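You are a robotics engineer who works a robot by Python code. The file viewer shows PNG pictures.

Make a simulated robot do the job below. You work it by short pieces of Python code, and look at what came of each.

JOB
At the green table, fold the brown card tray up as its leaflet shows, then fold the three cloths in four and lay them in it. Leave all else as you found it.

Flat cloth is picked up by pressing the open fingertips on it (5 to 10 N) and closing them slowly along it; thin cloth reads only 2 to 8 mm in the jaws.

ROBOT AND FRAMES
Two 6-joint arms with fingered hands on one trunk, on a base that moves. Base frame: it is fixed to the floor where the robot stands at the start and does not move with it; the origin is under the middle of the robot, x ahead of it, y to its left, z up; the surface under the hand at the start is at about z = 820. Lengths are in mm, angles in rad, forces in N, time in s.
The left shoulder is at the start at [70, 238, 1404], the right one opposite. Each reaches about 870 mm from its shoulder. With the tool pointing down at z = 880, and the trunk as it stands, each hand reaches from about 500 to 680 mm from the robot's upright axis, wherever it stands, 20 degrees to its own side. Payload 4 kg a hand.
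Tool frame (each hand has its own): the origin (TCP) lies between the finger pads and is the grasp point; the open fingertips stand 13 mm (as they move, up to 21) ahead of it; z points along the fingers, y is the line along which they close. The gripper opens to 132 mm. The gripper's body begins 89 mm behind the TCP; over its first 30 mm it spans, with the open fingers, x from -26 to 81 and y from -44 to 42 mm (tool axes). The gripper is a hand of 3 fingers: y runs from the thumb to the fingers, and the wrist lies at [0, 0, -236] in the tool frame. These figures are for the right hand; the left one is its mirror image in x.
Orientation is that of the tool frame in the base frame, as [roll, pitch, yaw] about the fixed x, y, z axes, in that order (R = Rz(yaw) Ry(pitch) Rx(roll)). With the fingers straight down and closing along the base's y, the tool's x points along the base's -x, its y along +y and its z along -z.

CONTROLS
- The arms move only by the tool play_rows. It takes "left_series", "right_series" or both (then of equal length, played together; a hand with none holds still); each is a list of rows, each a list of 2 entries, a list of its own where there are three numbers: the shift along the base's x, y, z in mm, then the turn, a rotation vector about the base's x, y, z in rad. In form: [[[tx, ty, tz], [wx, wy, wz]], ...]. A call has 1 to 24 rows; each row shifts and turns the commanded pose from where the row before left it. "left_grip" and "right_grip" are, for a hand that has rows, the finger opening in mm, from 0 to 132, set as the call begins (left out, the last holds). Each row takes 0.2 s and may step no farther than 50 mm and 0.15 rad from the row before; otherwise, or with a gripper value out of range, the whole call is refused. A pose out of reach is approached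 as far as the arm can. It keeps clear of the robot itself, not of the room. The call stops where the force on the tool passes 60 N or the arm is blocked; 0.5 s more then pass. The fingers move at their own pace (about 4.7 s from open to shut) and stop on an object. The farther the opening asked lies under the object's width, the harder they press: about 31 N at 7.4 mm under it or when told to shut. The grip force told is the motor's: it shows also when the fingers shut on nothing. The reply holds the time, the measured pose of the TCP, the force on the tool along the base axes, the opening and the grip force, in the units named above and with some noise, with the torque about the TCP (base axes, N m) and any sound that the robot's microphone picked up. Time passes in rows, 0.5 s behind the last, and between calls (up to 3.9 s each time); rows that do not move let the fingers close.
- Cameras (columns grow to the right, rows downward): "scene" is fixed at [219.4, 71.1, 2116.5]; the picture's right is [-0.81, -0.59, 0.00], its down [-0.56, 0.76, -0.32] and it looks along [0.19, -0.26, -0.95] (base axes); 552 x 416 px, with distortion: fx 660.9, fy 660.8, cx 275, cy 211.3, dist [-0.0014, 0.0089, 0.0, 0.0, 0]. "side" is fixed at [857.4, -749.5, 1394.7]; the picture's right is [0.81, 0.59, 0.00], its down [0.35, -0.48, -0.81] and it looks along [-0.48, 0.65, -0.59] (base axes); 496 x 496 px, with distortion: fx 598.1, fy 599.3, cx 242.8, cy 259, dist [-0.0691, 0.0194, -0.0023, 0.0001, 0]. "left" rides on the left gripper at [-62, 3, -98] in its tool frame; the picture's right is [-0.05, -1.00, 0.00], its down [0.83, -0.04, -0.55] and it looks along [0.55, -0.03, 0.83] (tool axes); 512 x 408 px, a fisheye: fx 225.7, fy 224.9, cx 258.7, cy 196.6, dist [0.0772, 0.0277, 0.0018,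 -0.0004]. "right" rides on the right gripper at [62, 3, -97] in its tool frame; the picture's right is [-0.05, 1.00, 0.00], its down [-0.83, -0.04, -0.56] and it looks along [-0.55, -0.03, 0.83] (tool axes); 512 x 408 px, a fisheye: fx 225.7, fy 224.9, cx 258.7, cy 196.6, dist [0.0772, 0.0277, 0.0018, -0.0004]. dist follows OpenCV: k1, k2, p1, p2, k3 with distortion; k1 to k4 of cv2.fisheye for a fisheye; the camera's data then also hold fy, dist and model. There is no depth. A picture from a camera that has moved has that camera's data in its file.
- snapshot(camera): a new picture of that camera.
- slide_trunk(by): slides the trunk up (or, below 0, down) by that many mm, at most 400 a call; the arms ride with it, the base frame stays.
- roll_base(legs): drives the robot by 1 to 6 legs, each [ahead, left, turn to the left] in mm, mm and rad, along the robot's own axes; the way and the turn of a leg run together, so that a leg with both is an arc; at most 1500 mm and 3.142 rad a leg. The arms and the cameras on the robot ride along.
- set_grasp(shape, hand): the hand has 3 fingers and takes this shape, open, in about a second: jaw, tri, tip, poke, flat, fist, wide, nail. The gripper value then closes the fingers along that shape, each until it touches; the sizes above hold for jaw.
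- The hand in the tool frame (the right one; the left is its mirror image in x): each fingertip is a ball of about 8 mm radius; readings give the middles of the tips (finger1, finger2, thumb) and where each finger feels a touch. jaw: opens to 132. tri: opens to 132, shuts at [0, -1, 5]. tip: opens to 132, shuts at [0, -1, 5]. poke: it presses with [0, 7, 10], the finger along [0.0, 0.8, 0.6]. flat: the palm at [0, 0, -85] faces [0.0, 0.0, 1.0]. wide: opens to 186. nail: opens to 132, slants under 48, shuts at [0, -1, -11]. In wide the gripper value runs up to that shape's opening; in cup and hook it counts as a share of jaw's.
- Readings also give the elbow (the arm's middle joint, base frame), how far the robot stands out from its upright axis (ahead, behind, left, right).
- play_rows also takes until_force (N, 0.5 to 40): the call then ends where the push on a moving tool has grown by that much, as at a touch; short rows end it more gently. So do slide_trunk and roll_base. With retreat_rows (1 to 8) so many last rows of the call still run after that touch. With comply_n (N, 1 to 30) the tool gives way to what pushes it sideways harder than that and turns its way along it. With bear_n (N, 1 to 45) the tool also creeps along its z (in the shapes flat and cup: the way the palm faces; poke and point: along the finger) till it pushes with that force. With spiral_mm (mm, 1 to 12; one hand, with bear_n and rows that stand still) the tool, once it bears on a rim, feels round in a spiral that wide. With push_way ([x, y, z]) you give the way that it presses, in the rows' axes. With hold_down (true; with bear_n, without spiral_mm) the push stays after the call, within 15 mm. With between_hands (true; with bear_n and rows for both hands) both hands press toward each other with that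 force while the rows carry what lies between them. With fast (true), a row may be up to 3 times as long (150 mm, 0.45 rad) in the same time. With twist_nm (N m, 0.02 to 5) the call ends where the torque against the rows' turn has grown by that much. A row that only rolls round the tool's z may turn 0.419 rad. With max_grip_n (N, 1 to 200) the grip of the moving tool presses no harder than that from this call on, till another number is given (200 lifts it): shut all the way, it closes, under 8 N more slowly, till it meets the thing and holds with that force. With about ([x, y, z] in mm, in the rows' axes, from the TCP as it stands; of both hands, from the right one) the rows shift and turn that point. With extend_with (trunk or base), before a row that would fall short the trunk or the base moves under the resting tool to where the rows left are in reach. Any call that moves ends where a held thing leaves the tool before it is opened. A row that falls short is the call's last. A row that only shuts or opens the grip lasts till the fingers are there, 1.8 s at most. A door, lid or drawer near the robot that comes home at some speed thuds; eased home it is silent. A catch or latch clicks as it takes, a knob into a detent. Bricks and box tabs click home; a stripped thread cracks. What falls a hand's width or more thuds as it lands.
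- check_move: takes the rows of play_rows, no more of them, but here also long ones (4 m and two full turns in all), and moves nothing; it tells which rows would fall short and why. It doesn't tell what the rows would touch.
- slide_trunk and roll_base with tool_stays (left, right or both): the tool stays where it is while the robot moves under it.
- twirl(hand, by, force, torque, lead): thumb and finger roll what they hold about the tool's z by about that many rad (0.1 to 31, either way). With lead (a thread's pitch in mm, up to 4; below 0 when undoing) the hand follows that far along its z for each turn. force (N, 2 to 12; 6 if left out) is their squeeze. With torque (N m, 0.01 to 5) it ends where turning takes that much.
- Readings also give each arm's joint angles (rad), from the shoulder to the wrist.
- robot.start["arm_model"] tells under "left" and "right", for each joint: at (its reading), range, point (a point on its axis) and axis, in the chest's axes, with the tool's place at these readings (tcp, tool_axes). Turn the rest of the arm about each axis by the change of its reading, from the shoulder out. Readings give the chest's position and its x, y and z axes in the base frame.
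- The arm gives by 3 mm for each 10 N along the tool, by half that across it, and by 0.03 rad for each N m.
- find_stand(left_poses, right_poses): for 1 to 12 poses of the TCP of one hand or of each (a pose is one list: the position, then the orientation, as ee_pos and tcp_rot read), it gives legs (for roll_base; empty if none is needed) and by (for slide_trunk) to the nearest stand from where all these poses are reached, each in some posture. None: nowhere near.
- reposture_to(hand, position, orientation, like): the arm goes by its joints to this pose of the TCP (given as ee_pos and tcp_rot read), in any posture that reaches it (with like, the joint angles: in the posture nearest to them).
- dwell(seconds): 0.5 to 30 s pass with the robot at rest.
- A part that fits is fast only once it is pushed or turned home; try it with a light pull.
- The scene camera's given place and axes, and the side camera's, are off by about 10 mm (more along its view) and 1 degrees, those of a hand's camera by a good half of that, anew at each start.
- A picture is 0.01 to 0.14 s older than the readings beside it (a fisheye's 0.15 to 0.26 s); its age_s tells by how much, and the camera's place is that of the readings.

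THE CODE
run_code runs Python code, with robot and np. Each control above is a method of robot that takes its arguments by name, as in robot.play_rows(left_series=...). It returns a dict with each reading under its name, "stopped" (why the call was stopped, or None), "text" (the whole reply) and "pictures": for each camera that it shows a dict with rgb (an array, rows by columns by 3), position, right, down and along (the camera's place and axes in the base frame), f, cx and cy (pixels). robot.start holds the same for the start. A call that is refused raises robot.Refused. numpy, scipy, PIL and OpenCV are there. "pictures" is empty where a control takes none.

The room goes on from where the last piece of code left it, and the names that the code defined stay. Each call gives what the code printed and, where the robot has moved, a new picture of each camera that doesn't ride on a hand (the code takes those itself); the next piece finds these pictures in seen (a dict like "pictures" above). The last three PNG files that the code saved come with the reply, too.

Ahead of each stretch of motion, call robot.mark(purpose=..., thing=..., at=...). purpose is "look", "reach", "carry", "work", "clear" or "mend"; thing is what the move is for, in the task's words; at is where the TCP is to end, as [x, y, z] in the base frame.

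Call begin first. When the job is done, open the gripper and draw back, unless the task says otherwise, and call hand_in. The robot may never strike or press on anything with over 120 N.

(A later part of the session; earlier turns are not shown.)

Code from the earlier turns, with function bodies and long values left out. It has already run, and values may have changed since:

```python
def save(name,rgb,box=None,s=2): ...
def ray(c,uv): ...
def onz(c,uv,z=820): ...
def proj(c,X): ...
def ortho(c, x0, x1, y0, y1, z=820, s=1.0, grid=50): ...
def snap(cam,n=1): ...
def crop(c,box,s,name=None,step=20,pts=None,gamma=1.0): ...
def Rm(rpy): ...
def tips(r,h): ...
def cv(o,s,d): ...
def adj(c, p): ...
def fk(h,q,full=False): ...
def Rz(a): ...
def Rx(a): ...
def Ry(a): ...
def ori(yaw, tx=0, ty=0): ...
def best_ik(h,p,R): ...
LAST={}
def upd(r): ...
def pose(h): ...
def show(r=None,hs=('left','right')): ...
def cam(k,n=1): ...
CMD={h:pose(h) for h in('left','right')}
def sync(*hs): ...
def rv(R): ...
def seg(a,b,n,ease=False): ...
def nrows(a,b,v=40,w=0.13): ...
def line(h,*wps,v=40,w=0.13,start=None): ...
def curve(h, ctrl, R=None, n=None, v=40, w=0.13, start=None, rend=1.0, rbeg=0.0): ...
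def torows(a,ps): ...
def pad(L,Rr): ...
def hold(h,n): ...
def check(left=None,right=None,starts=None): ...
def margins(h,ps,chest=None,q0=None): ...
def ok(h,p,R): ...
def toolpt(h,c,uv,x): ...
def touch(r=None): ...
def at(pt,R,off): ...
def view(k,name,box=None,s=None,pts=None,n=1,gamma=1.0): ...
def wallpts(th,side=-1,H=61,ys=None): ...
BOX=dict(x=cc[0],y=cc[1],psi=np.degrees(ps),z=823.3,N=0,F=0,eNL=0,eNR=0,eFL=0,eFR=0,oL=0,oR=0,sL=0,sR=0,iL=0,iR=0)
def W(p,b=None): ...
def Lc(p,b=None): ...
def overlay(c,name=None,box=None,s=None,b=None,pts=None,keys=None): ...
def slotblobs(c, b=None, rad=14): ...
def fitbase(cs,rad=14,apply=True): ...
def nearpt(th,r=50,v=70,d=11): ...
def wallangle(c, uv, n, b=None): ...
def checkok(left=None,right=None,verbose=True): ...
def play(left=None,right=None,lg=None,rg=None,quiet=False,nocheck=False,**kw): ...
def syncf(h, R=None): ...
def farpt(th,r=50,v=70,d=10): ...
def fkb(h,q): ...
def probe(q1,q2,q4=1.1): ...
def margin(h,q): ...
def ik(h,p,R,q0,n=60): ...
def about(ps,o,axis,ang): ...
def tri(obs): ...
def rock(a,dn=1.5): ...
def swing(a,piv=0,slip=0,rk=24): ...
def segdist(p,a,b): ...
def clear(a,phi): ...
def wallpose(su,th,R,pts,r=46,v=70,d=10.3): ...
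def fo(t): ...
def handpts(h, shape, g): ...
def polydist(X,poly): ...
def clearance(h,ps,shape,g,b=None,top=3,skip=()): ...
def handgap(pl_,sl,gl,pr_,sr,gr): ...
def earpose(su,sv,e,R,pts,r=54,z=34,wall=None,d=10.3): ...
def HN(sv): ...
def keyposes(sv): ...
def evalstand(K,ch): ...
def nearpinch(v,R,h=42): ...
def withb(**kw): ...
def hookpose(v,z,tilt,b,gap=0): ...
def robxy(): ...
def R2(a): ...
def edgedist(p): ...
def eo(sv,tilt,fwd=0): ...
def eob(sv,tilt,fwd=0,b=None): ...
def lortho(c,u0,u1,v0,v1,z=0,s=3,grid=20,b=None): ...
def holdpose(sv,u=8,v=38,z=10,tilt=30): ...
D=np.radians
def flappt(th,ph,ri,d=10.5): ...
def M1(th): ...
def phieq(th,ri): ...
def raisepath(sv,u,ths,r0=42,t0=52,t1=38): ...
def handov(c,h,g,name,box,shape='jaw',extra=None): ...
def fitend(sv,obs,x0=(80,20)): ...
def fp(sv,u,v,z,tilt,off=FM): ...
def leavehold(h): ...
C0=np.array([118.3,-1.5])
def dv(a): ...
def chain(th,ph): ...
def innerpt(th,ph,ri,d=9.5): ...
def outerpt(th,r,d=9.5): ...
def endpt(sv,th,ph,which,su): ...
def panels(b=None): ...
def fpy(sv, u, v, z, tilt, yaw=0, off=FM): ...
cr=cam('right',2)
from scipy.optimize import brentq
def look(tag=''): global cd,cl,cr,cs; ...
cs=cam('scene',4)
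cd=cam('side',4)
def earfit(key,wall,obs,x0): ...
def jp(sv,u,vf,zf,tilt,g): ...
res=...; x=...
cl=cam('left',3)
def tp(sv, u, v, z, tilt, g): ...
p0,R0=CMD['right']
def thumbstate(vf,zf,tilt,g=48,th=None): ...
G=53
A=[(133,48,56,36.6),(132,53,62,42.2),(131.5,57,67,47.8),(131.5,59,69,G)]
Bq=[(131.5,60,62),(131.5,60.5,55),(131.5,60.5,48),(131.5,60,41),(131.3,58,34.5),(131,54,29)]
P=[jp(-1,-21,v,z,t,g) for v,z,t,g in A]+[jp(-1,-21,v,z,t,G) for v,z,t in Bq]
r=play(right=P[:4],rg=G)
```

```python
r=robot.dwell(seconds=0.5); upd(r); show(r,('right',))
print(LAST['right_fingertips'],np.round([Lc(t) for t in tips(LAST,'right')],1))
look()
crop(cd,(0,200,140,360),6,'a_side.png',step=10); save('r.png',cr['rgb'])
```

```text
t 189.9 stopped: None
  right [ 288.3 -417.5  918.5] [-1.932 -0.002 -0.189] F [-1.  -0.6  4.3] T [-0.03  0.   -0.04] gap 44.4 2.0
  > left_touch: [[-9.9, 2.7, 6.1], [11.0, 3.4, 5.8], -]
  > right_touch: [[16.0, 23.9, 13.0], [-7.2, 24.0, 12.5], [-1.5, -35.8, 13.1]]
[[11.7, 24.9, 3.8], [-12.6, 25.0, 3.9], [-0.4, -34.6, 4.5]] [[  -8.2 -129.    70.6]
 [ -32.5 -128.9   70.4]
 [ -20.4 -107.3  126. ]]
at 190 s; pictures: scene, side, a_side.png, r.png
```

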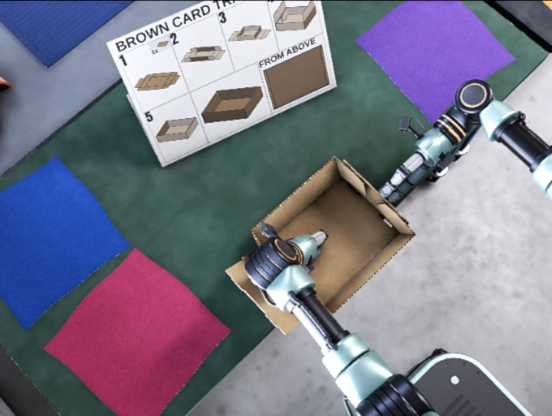

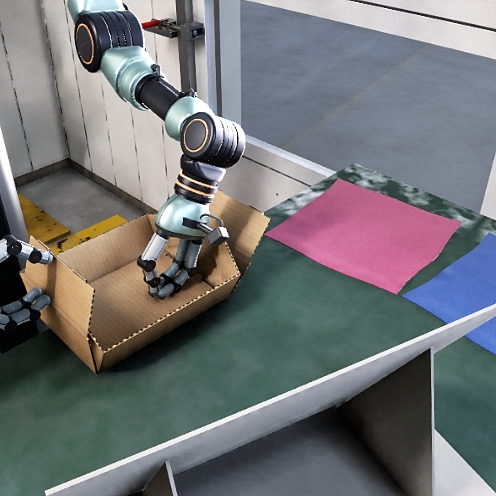

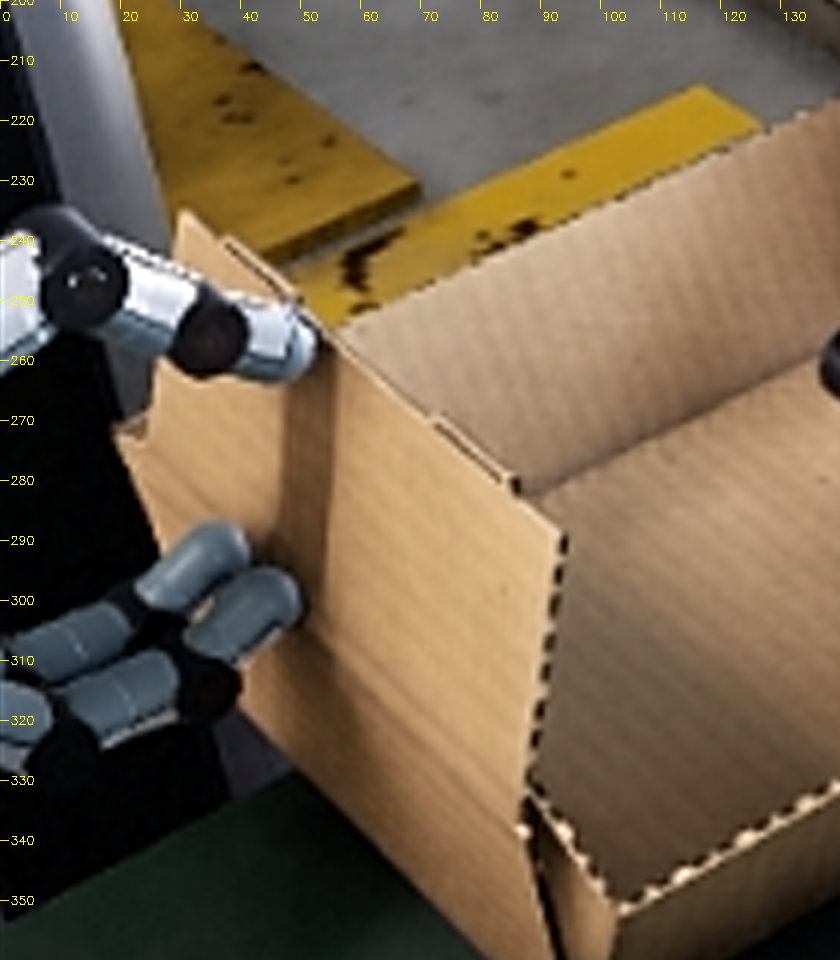

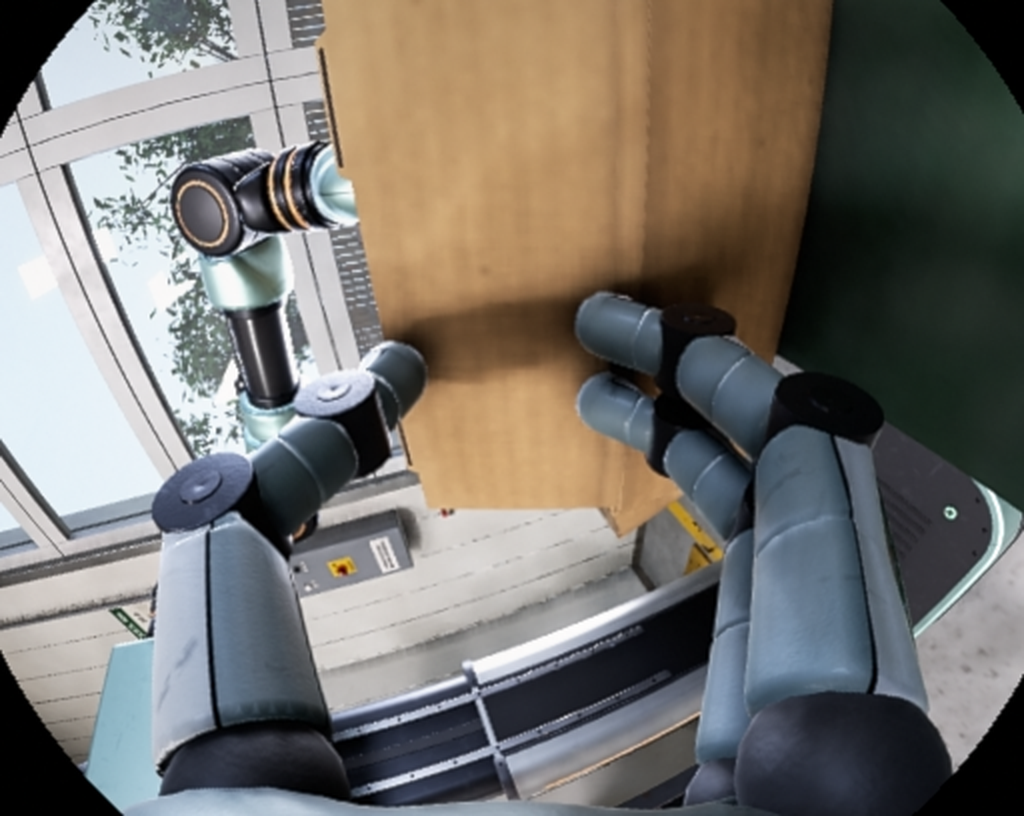

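```python
def jp2(sv,u,vf,zf,tilt,yf=25): return at(W([u,sv*vf,zf]),eo(sv,tilt),np.array([0,yf,4.]))
Bq=[(131,63.5,66),(131,63.5,59),(131,64,52),(131,64,45),(131,63.5,38),(131,62.5,31)]
for b_ in Bq: print(b_,thumbstate(*b_,43,th=86.5))
P=[jp2(-1,-21,*b_) for b_ in Bq]
robot.mark(purpose='work',thing='right inner wall of the brown card tray (fold over)',at=[float(x) for x in P[-1][0]])
r=play(right=P)
look()
print(LAST['right_fingertips'],np.round([Lc(t) for t in tips(LAST,'right')],1))
BOX.update(oR=87,sR=34,iR=34,eNR=92,eFR=92,N=70,F=70)
overlay(cd,'a_side.png',box=(0,200,200,420)); overlay(cs,'a_scene.png',box=(290,100,470,280)); overlay(cl,'l.png',box=(300,0,512,340))
```

```text
(131, 63.5, 66) (86.5, np.float64(29.0), 'dir', 116, 'r', 50.9, array([107.7, 118.3]))
(131, 63.5, 59) (86.5, np.float64(36.8), 'dir', 123, 'r', 49.8, array([101.2, 115. ]))
(131, 64, 52) (86.5, np.float64(44.5), 'dir', 131, 'r', 49.3, array([ 95.2, 111.5]))
(131, 64, 45) (86.5, np.float64(52.5), 'dir', 139, 'r', 48.3, array([ 89.6, 106.8]))
(131, 63.5, 38) (86.5, np.float64(61.2), 'dir', 148, 'r', 47.1, array([ 84.7, 100.9]))
(131, 62.5, 31) (86.5, np.float64(70.7), 'dir', 157, 'r', 45.8, array([80.5, 94. ]))
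t 191.8 stopped: None
  right [ 291.3 -404.2  908.4] [-2.592 -0.009 -0.187] F [-1.9  0.7 11.3] T [0.06 0.03 0.06] gap 48.9 0.7
  > left_touch: [[-8.6, 3.6, 6.0], [11.4, 3.3, 6.2], -]
  > right_touch: [[8.8, 24.2, 12.4], [-14.9, 24.1, 12.7], [-2.6, -42.5, 13.9]]
  > right joints allow a turn about the tool's z of: [1.222, -4.538]
[[12.7, 25.8, 5.0], [-12.6, 25.0, 3.9], [-0.2, -39.4, 3.7]] [[  -6.6 -129.5   67.5]
 [ -31.9 -129.4   68.6]
 [ -19.8  -74.6  102.5]]
at 192 s; pictures: scene, side, a_side.png, a_scene.png, l.png
```

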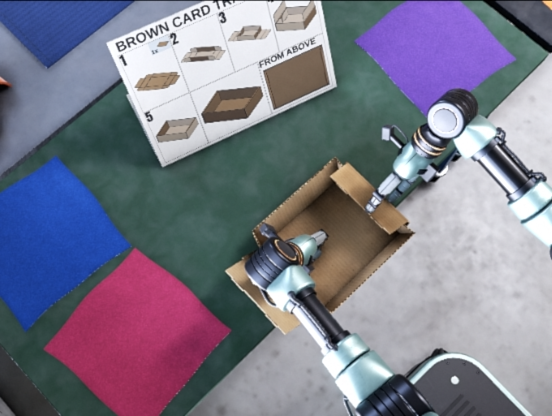

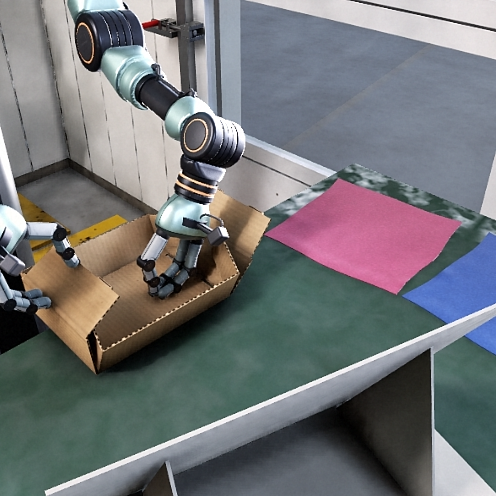

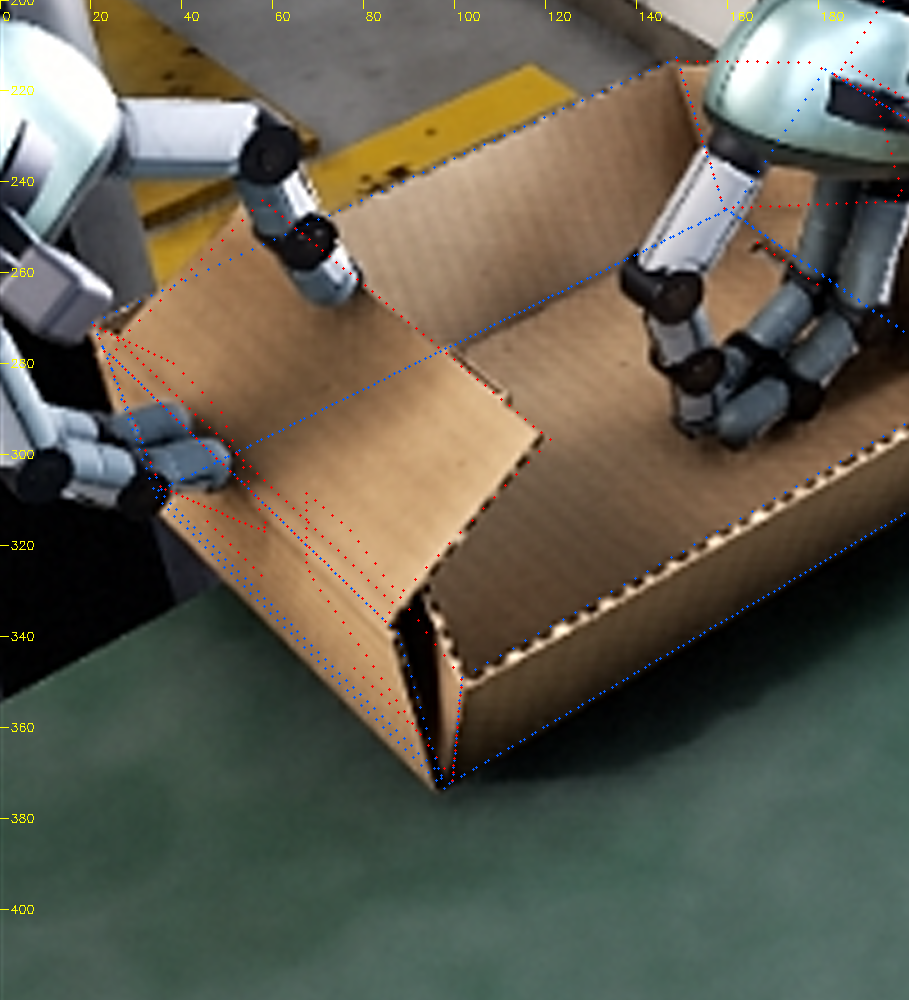

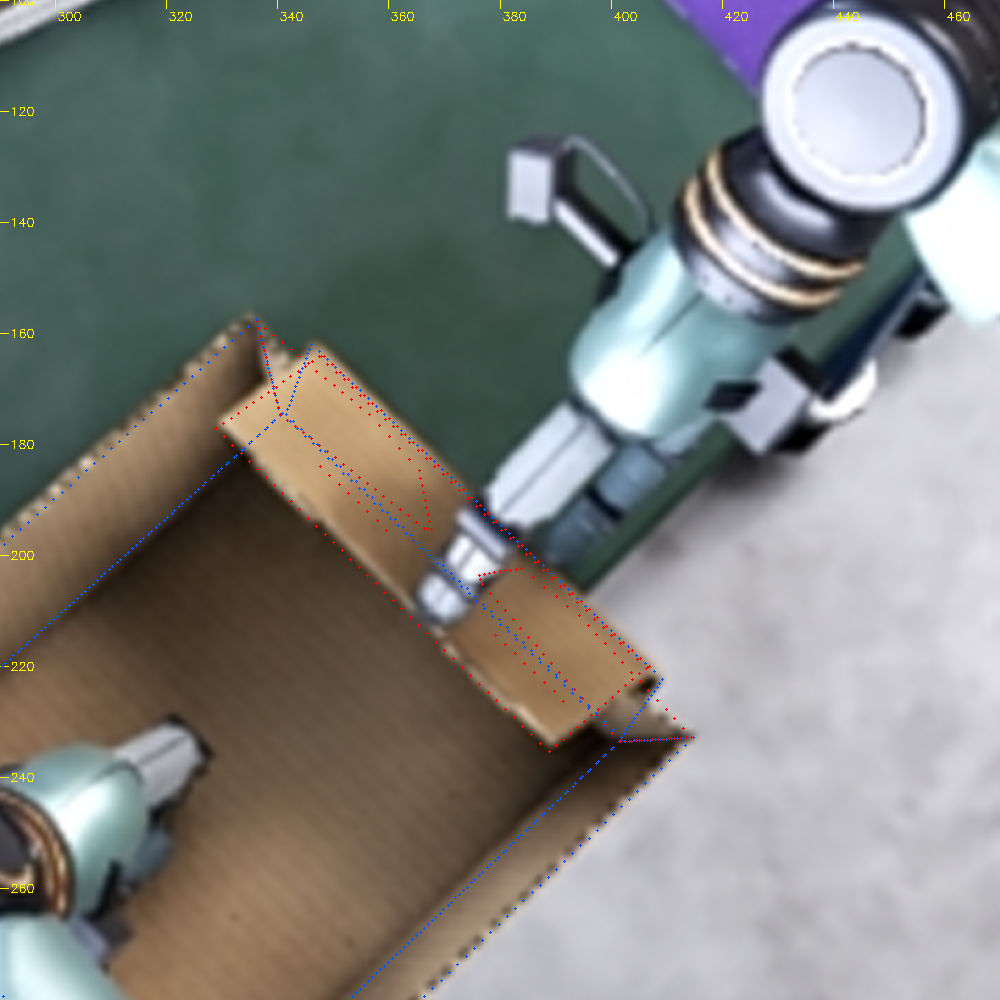

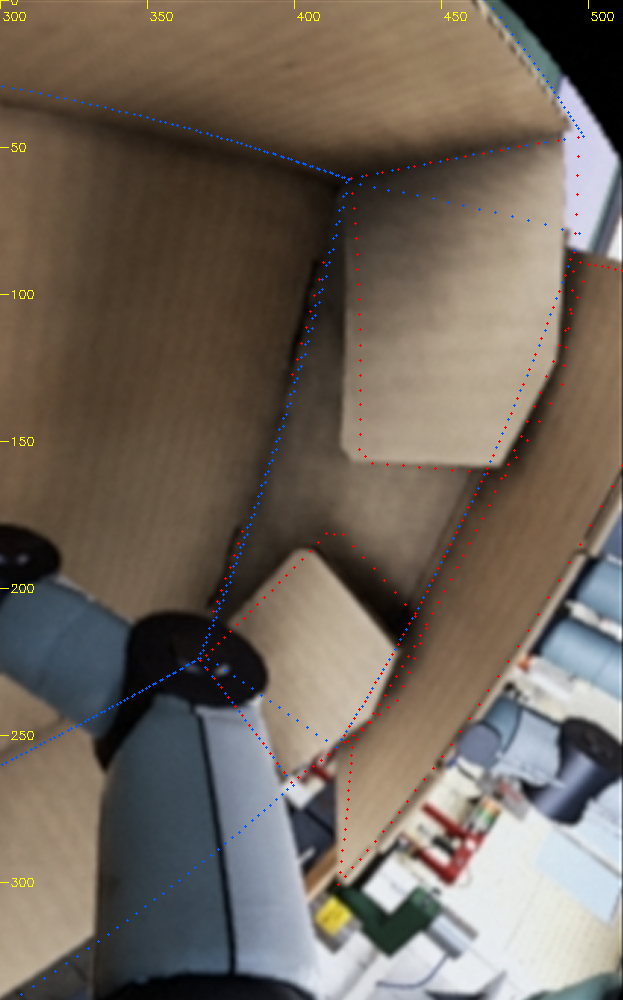

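```python
cl=cam('left',4)
crop(cl,(360,30,512,300),5,'l.png',step=10,gamma=0.7)
x,res=fitend(-1,[(cd,'tip',1,(119.0,295.3)),(cs,'tip',1,(329.6,175.5)),(cs,'tip',-1,(388.6,234.0)),(cs,'top',1,(346.5,161.5)),(cd,'top',1,(86.8,337.8))],x0=(87,65)); print(x,res)
```

```text
[86.855 64.845] [ 0.4  0.   0.1  0.4  1.2  0.1 -0.5  0.3  0.7  1.6]
at 192 s; pictures: l.png
```

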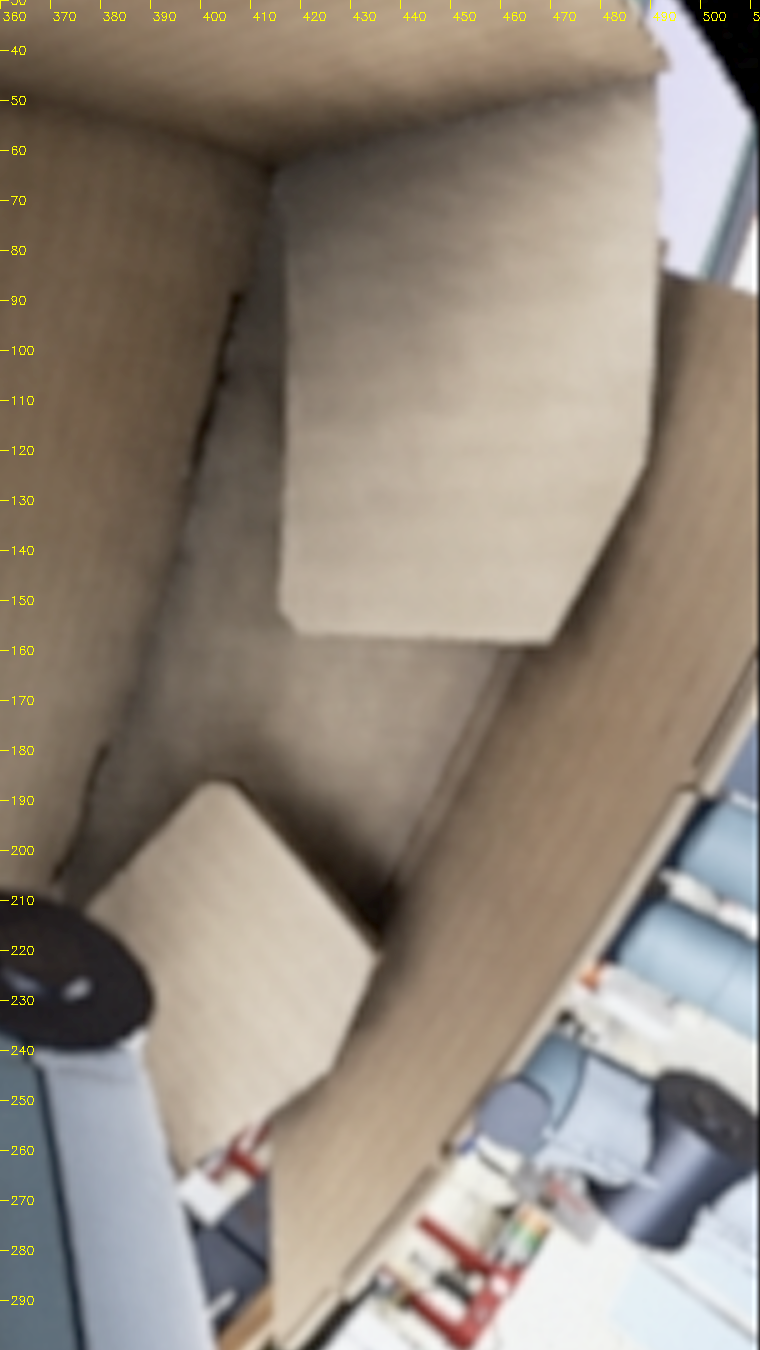

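```python
BOX.update(oR=x[0],sR=x[1]/2,iR=x[1]/2)
xf,res=earfit('eFR','F',[(cl,1,(415.8,152)),(cl,2,(419.5,156.7)),(cl,3,(470,158.2)),(cl,4,(489,122))],(105,72)); print(xf,res)
xn,res=earfit('eNR','N',[(cl,1,(401,186.5)),(cl,2,(406,186.7)),(cl,3,(435.3,221.5)),(cl,4,(426.5,244))],(105,74)); print(xn,res)
b=withb(eFR=xf[0],F=xf[1],eNR=xn[0],N=xn[1]); Pn=panels(b)
c1,c2,c3=chain(*x); print(c1,c2,c3)
for k in ('eFR','eNR'):
    for i in (3,4,5):
        p=Lc(Pn[k][i]); q=np.array([-p[1],p[2]])-c2
        print(k,i,np.round(p,1),'along inner',round(q@dv(x.sum()),1),'gap below',round(-(q@dv(x.sum()-90))-1.5,1))
print(CMD['right'][0],pose('right')[0])
```

```text
[108.972  67.547] [-0.6 -1.  -0.1 -0.6 -0.1 -0.2  2.3  1.5]
[104.685  70.38 ] [-0.4  0.4 -0.3  1.  -0.  -0.2  1.8 -0.3]
[121.811  62.404] [118.876  67.637] [64.287 97.03 ]
eFR 3 [ 32.5 -88.8  69.7] along inner 27.5 gap below 10.9
eFR 4 [ 58.2 -96.6  72.6] along inner 22.0 gap below 4.7
eFR 5 [ 111.5 -115.8   55.5] along inner -3.1 gap below 10.7
eNR 3 [-27.4 -94.8  67.5] along inner 21.2 gap below 10.1
eNR 4 [ -53.5 -100.8   71.4] along inner 17.7 gap below 3.7
eNR 5 [-108.7 -115.8   56.5] along inner -2.6 gap below 9.8
[ 289.539 -405.391  902.105] [ 291.3 -404.2  908.4]
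at 192 s; pictures: none, as the robot has not moved
```

```python
Bq=[(132.5,58,28),(132.5,52.5,25),(132,47,22.5)]
for b_ in Bq: print(b_,thumbstate(*b_,46,th=86.5))
P=[jp2(-1,-21,*b_) for b_ in Bq]
r=play(right=P)
look()
print(LAST['right_fingertips'],np.round([Lc(t) for t in tips(LAST,'right')],1))
BOX.update(oR=87,sR=70,iR=23,eNR=105,eFR=105,N=85,F=85)
overlay(cd,'a_side.png',box=(0,200,200,420)); overlay(cs,'a_scene.png',box=(290,100,470,280)); overlay(cl,'l.png',box=(300,0,512,340))
```

```text
(132.5, 58, 28) (86.5, np.float64(78.3), 'dir', 165, 'r', 45.0, array([77.8, 88.2]))
(132.5, 52.5, 25) (86.5, np.float64(88.9), 'dir', 175, 'r', 42.9, array([76.3, 79.8]))
(132, 47, 22.5) (86.5, np.float64(99.1), 'dir', 186, 'r', 42.5, array([74.6, 71.8]))
t 192.9 stopped: None
  right [ 291.9 -401.7  900.8] [-2.742 -0.009 -0.182] F [-3.1  2.4 31.1] T [-0.04  0.17 -0.1 ] gap 54.7 6.7
  > left_touch: [[-7.7, 3.0, 5.8], [12.5, 2.0, 6.4], -]
  > right_touch: [[9.0, 17.4, 10.7], [-13.8, 17.1, 10.0], [-1.1, -49.8, 12.9]]
  > right joints allow a turn about the tool's z of: [1.222, -4.538]
[[11.8, 18.9, 2.4], [-11.5, 19.6, 1.9], [0.5, -46.0, 5.6]] [[  -7.4 -124.    68. ]
 [ -30.7 -124.9   68. ]
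 [ -19.2  -63.    90.2]]
at 193 s; pictures: scene, side, a_side.png, a_scene.png, l.png
```

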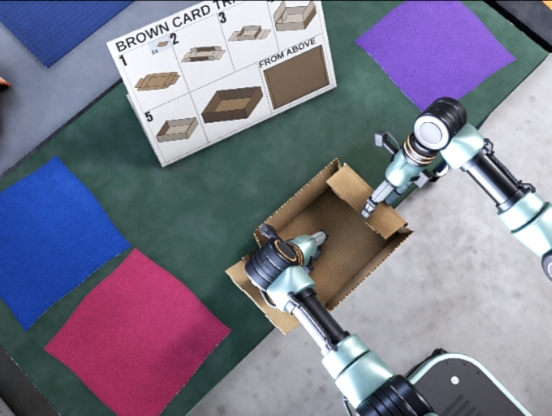

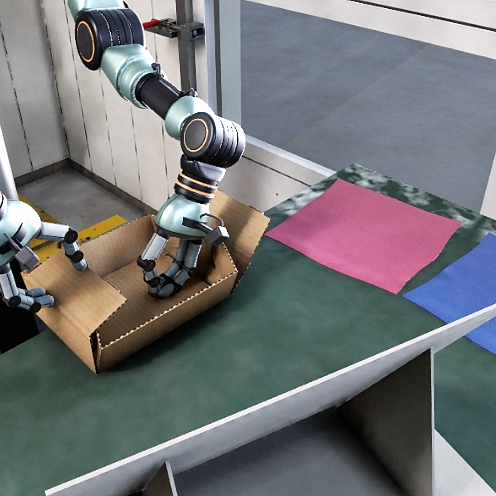

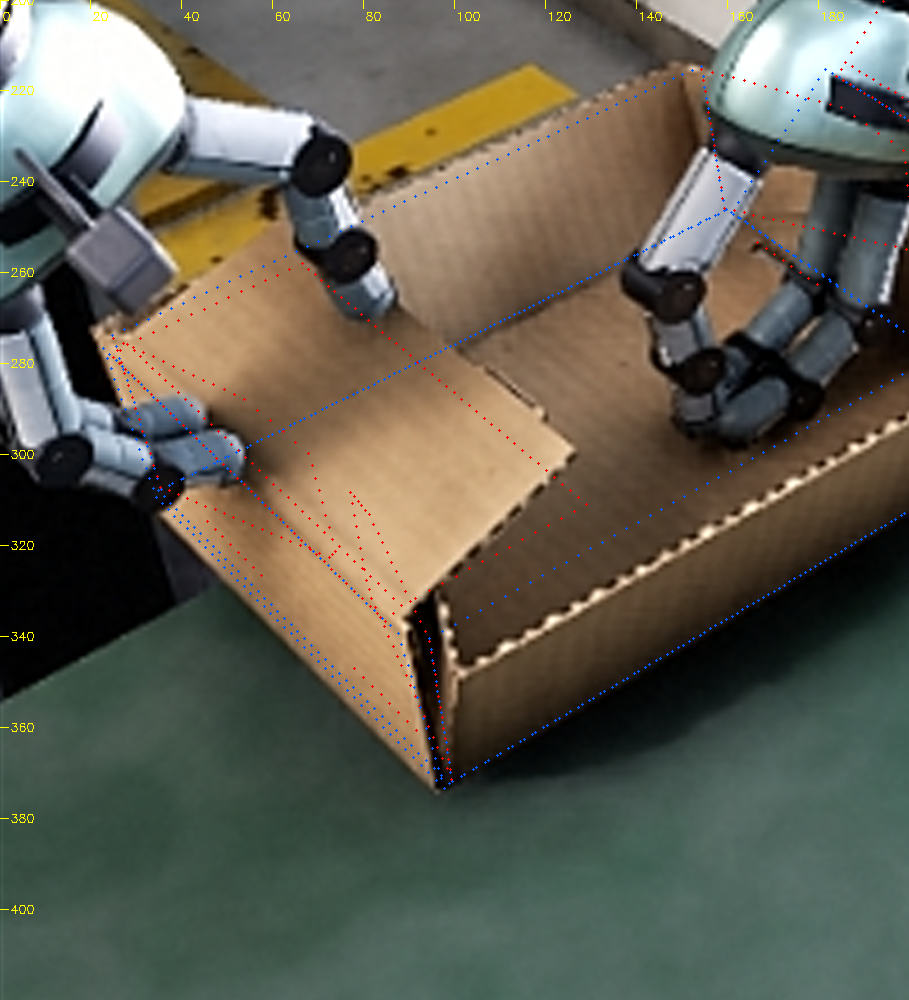

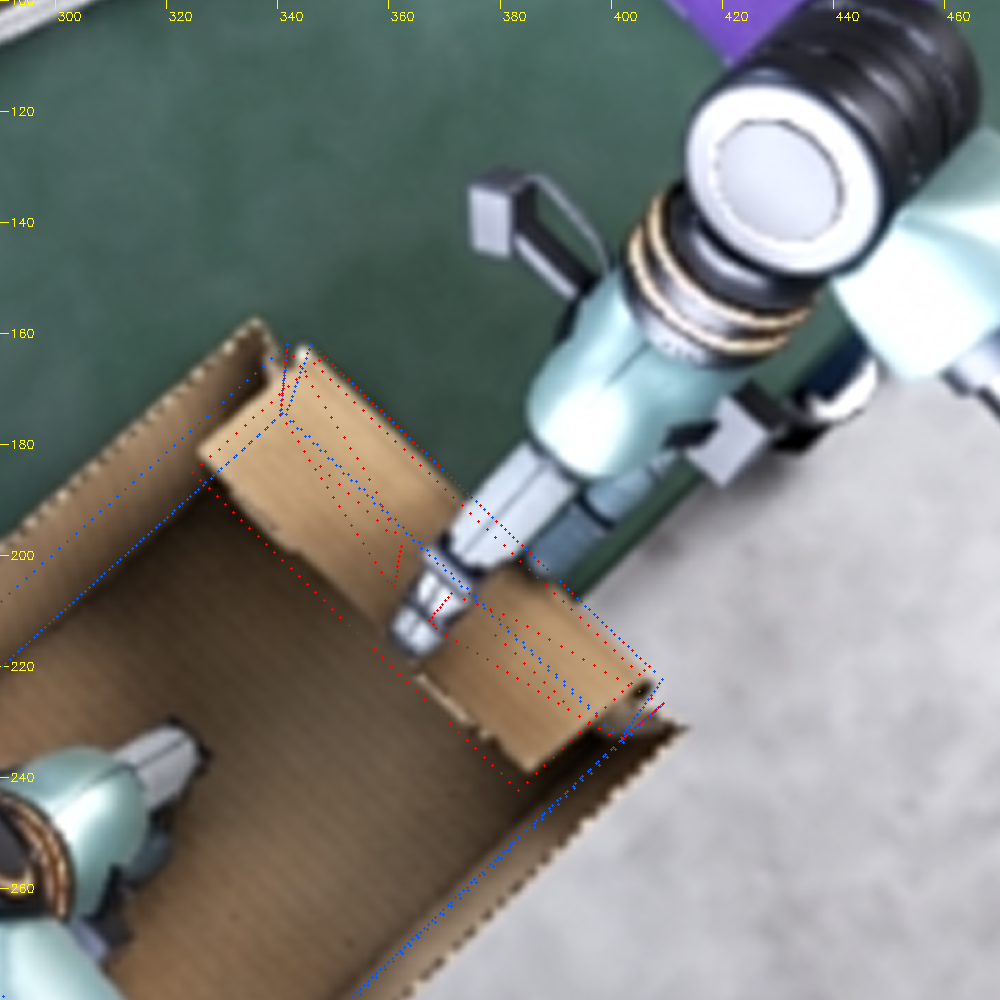

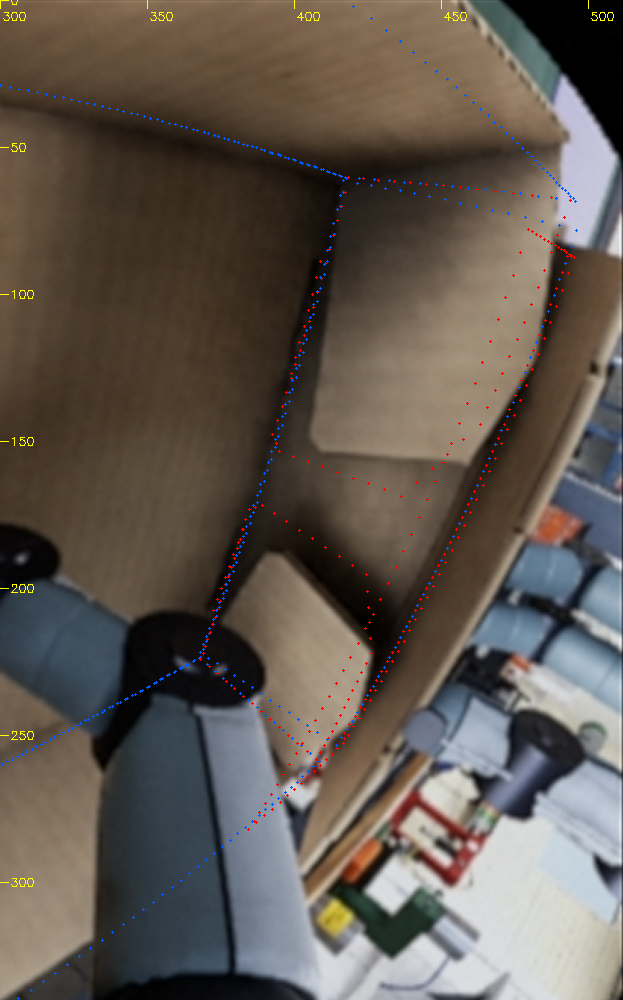

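```python
def tp2(sv,u,v,z,tilt,yt=-35): return at(W([u,sv*v,z]),eo(sv,tilt),np.array([0,yt,4.]))
p0,R0=CMD['right']; print(np.round(Lc(p0+R0@np.array([0,-35,4.]))))
P=[tp2(-1,-21,74,79,17),tp2(-1,-21,74,84,11)]
for p in P: print(np.round(Lc(p[0]+p[1]@np.array([0,25,4.]))),np.round(Lc(p[0]+p[1]@np.array([0,34.5,4.]))))
print(margins('right',P)[0])
robot.mark(purpose='mend',thing='right inner wall of the brown card tray (free the fingers from its top corner)',at=[float(x) for x in P[-1][0]])
r=play(right=P)
look()
print(LAST['right_fingertips'],np.round([Lc(t) for t in tips(LAST,'right')],1))
BOX.update(oR=87,sR=70,iR=12,eNR=112,eFR=112,N=75,F=74)
overlay(cd,'a_side.png',box=(0,200,200,420)); overlay(cs,'a_scene.png',box=(290,100,470,280)); overlay(cl,'l.png',box=(300,0,512,340))
```

```text
[-21. -77.  70.]
[ -21. -131.   61.] [ -21. -140.   59.]
[ -21. -133.   73.] [ -21. -142.   71.]
[0.07, 0.02]
t 194.9 stopped: stopped in row 2 (right hand): the held thing left the tool; the commanded pose is now the measured one
  right [ 291.7 -401.4  908. ] [-2.939 -0.007 -0.185] F [0.4 0.5 2.6] T [0.1  0.02 0.  ] gap 54.2 0.0
  > left_touch: [[-9.5, 2.5, 5.7], [11.2, 2.3, 5.6], -]
  > right_touch: [-, -, [-1.0, -39.0, 11.5]]
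  > right joints allow a turn about the tool's z of: [1.222, -4.538]
  > stopped in row 2 (right hand): the held thing left the tool; the commanded pose is now the measured one
[[12.0, 33.8, 4.9], [-11.9, 35.0, 5.3], [0.0, -36.9, 4.2]] [[  -7.5 -139.4   73.2]
 [ -31.4 -140.5   72.4]
 [ -19.7  -70.3   88. ]]
at 195 s; pictures: scene, side, a_side.png, a_scene.png, l.png
```

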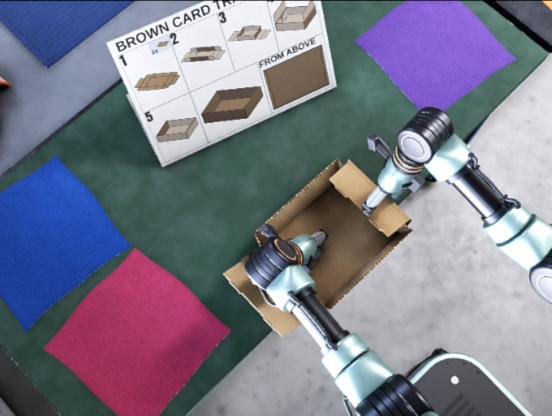

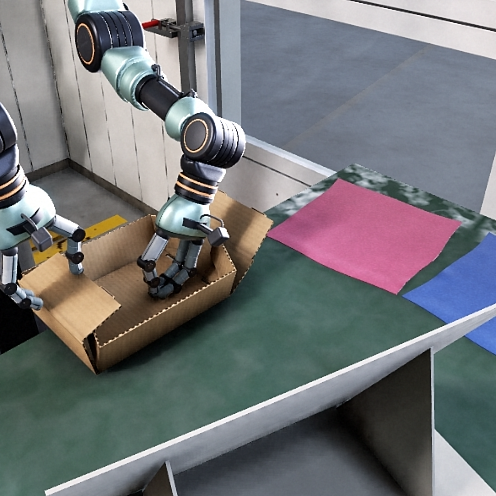

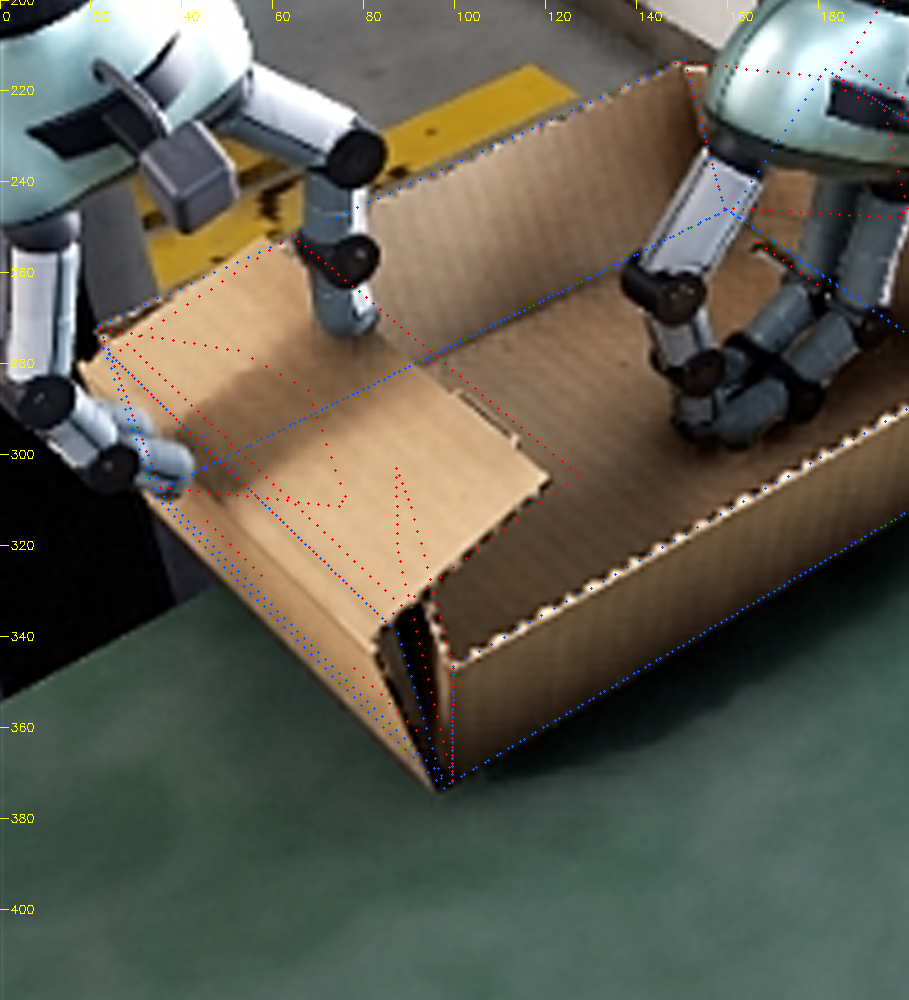

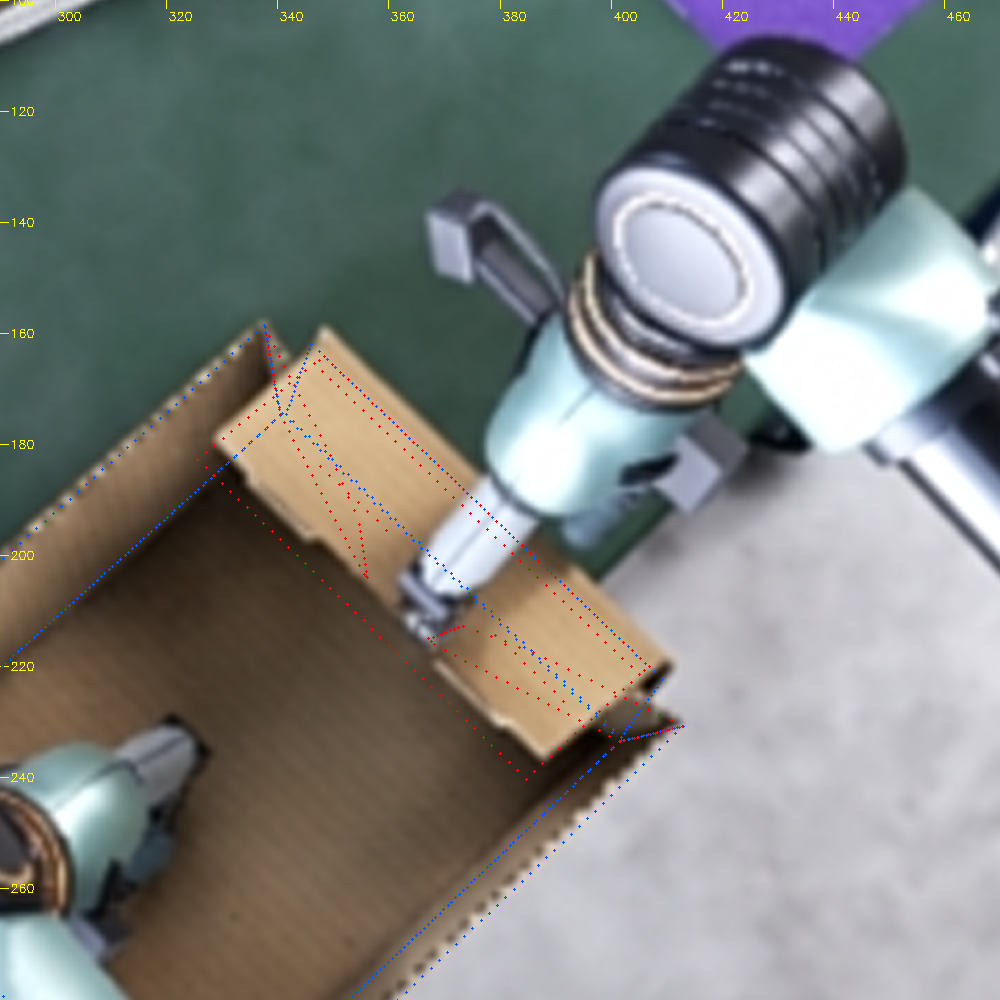

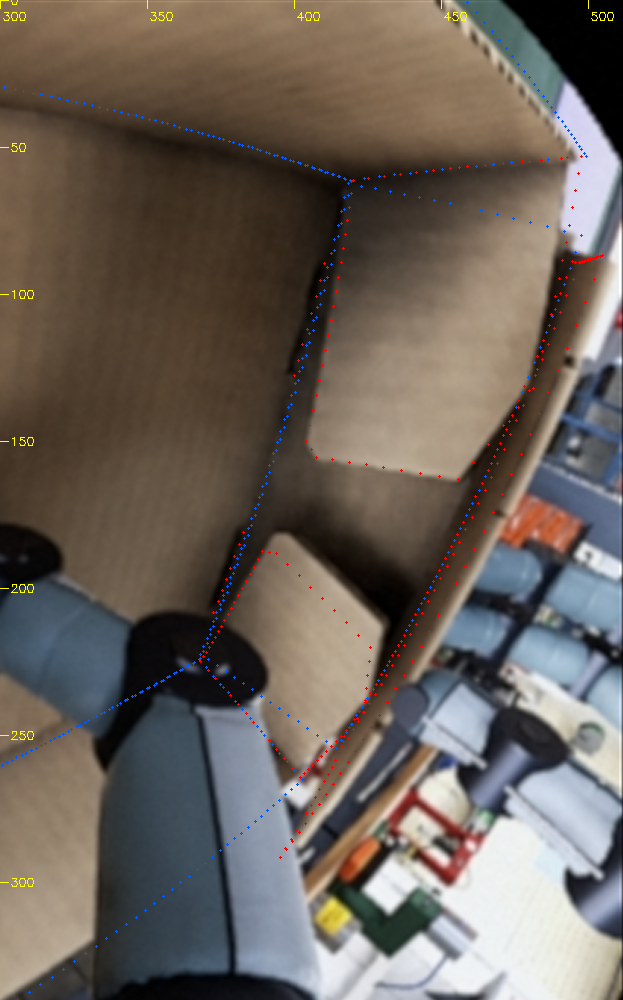

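```python
x,res=fitend(-1,[(cd,'tip',1,(120.4,306.0)),(cs,'tip',1,(328.5,179.5)),(cs,'tip',-1,(387.5,237.0)),(cs,'top',1,(348.5,158.8)),(cs,'top',-1,(410.8,220)),(cd,'top',1,(83,340.5))],x0=(80,85)); print(x,res,chain(*x))
print(CMD['right'][0],pose('right')[0])
P=[tp2(-1,-21,74.5,81,15),tp2(-1,-21,73,74,19),tp2(-1,-21,70,66,20)]
for p in P: print(np.round(Lc(p[0]+p[1]@np.array([0,34.5,5.]))))
robot.mark(purpose='work',thing='right inner wall of the brown card tray (fold over)',at=[float(x) for x in P[-1][0]])
r=play(right=P)
look()
print(LAST['right_fingertips'],np.round([Lc(t) for t in tips(LAST,'right')],1))
BOX.update(oR=82,sR=85,iR=20,eNR=108,eFR=110,N=87,F=87)
overlay(cd,'a_side.png',box=(0,200,200,420)); overlay(cs,'a_scene.png',box=(290,100,470,280)); overlay(cl,'l.png',box=(300,0,512,340))
```

```text
[81.211 87.193] [ 1.  -0.1  0.2 -0.2  0.5 -0.2 -0.4  1.2  0.6  0.2  0.2  1.6] (array([128.079,  61.749]), array([124.654,  66.675]), array([63.919, 79.137]))
[ 291.656 -401.403  907.253] [ 291.7 -401.4  908. ]
[ -21. -141.   62.]
[ -21. -138.   50.]
[ -21. -135.   41.]
t 196.0 stopped: None
  right [ 292.3 -397.   884.8] [-2.787  0.    -0.185] F [1.3 2.4 7.5] T [ 0.2  -0.01 -0.02] gap 55.2 0.0
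  > left_touch: [[-8.9, 2.0, 6.1], [11.0, 2.1, 7.2], -]
  > right_touch: [[11.7, 28.3, 7.8], -, [0.6, -36.1, 10.7]]
  > right joints allow a turn about the tool's z of: [1.222, -4.538]
[[12.2, 34.8, 5.0], [-11.9, 35.0, 5.3], [0.4, -38.0, 4.1]] [[  -7.6 -133.8   44.7]
 [ -31.7 -133.9   44.4]
 [ -19.5  -65.8   70.8]]
at 196 s; pictures: scene, side, a_side.png, a_scene.png, l.png
```

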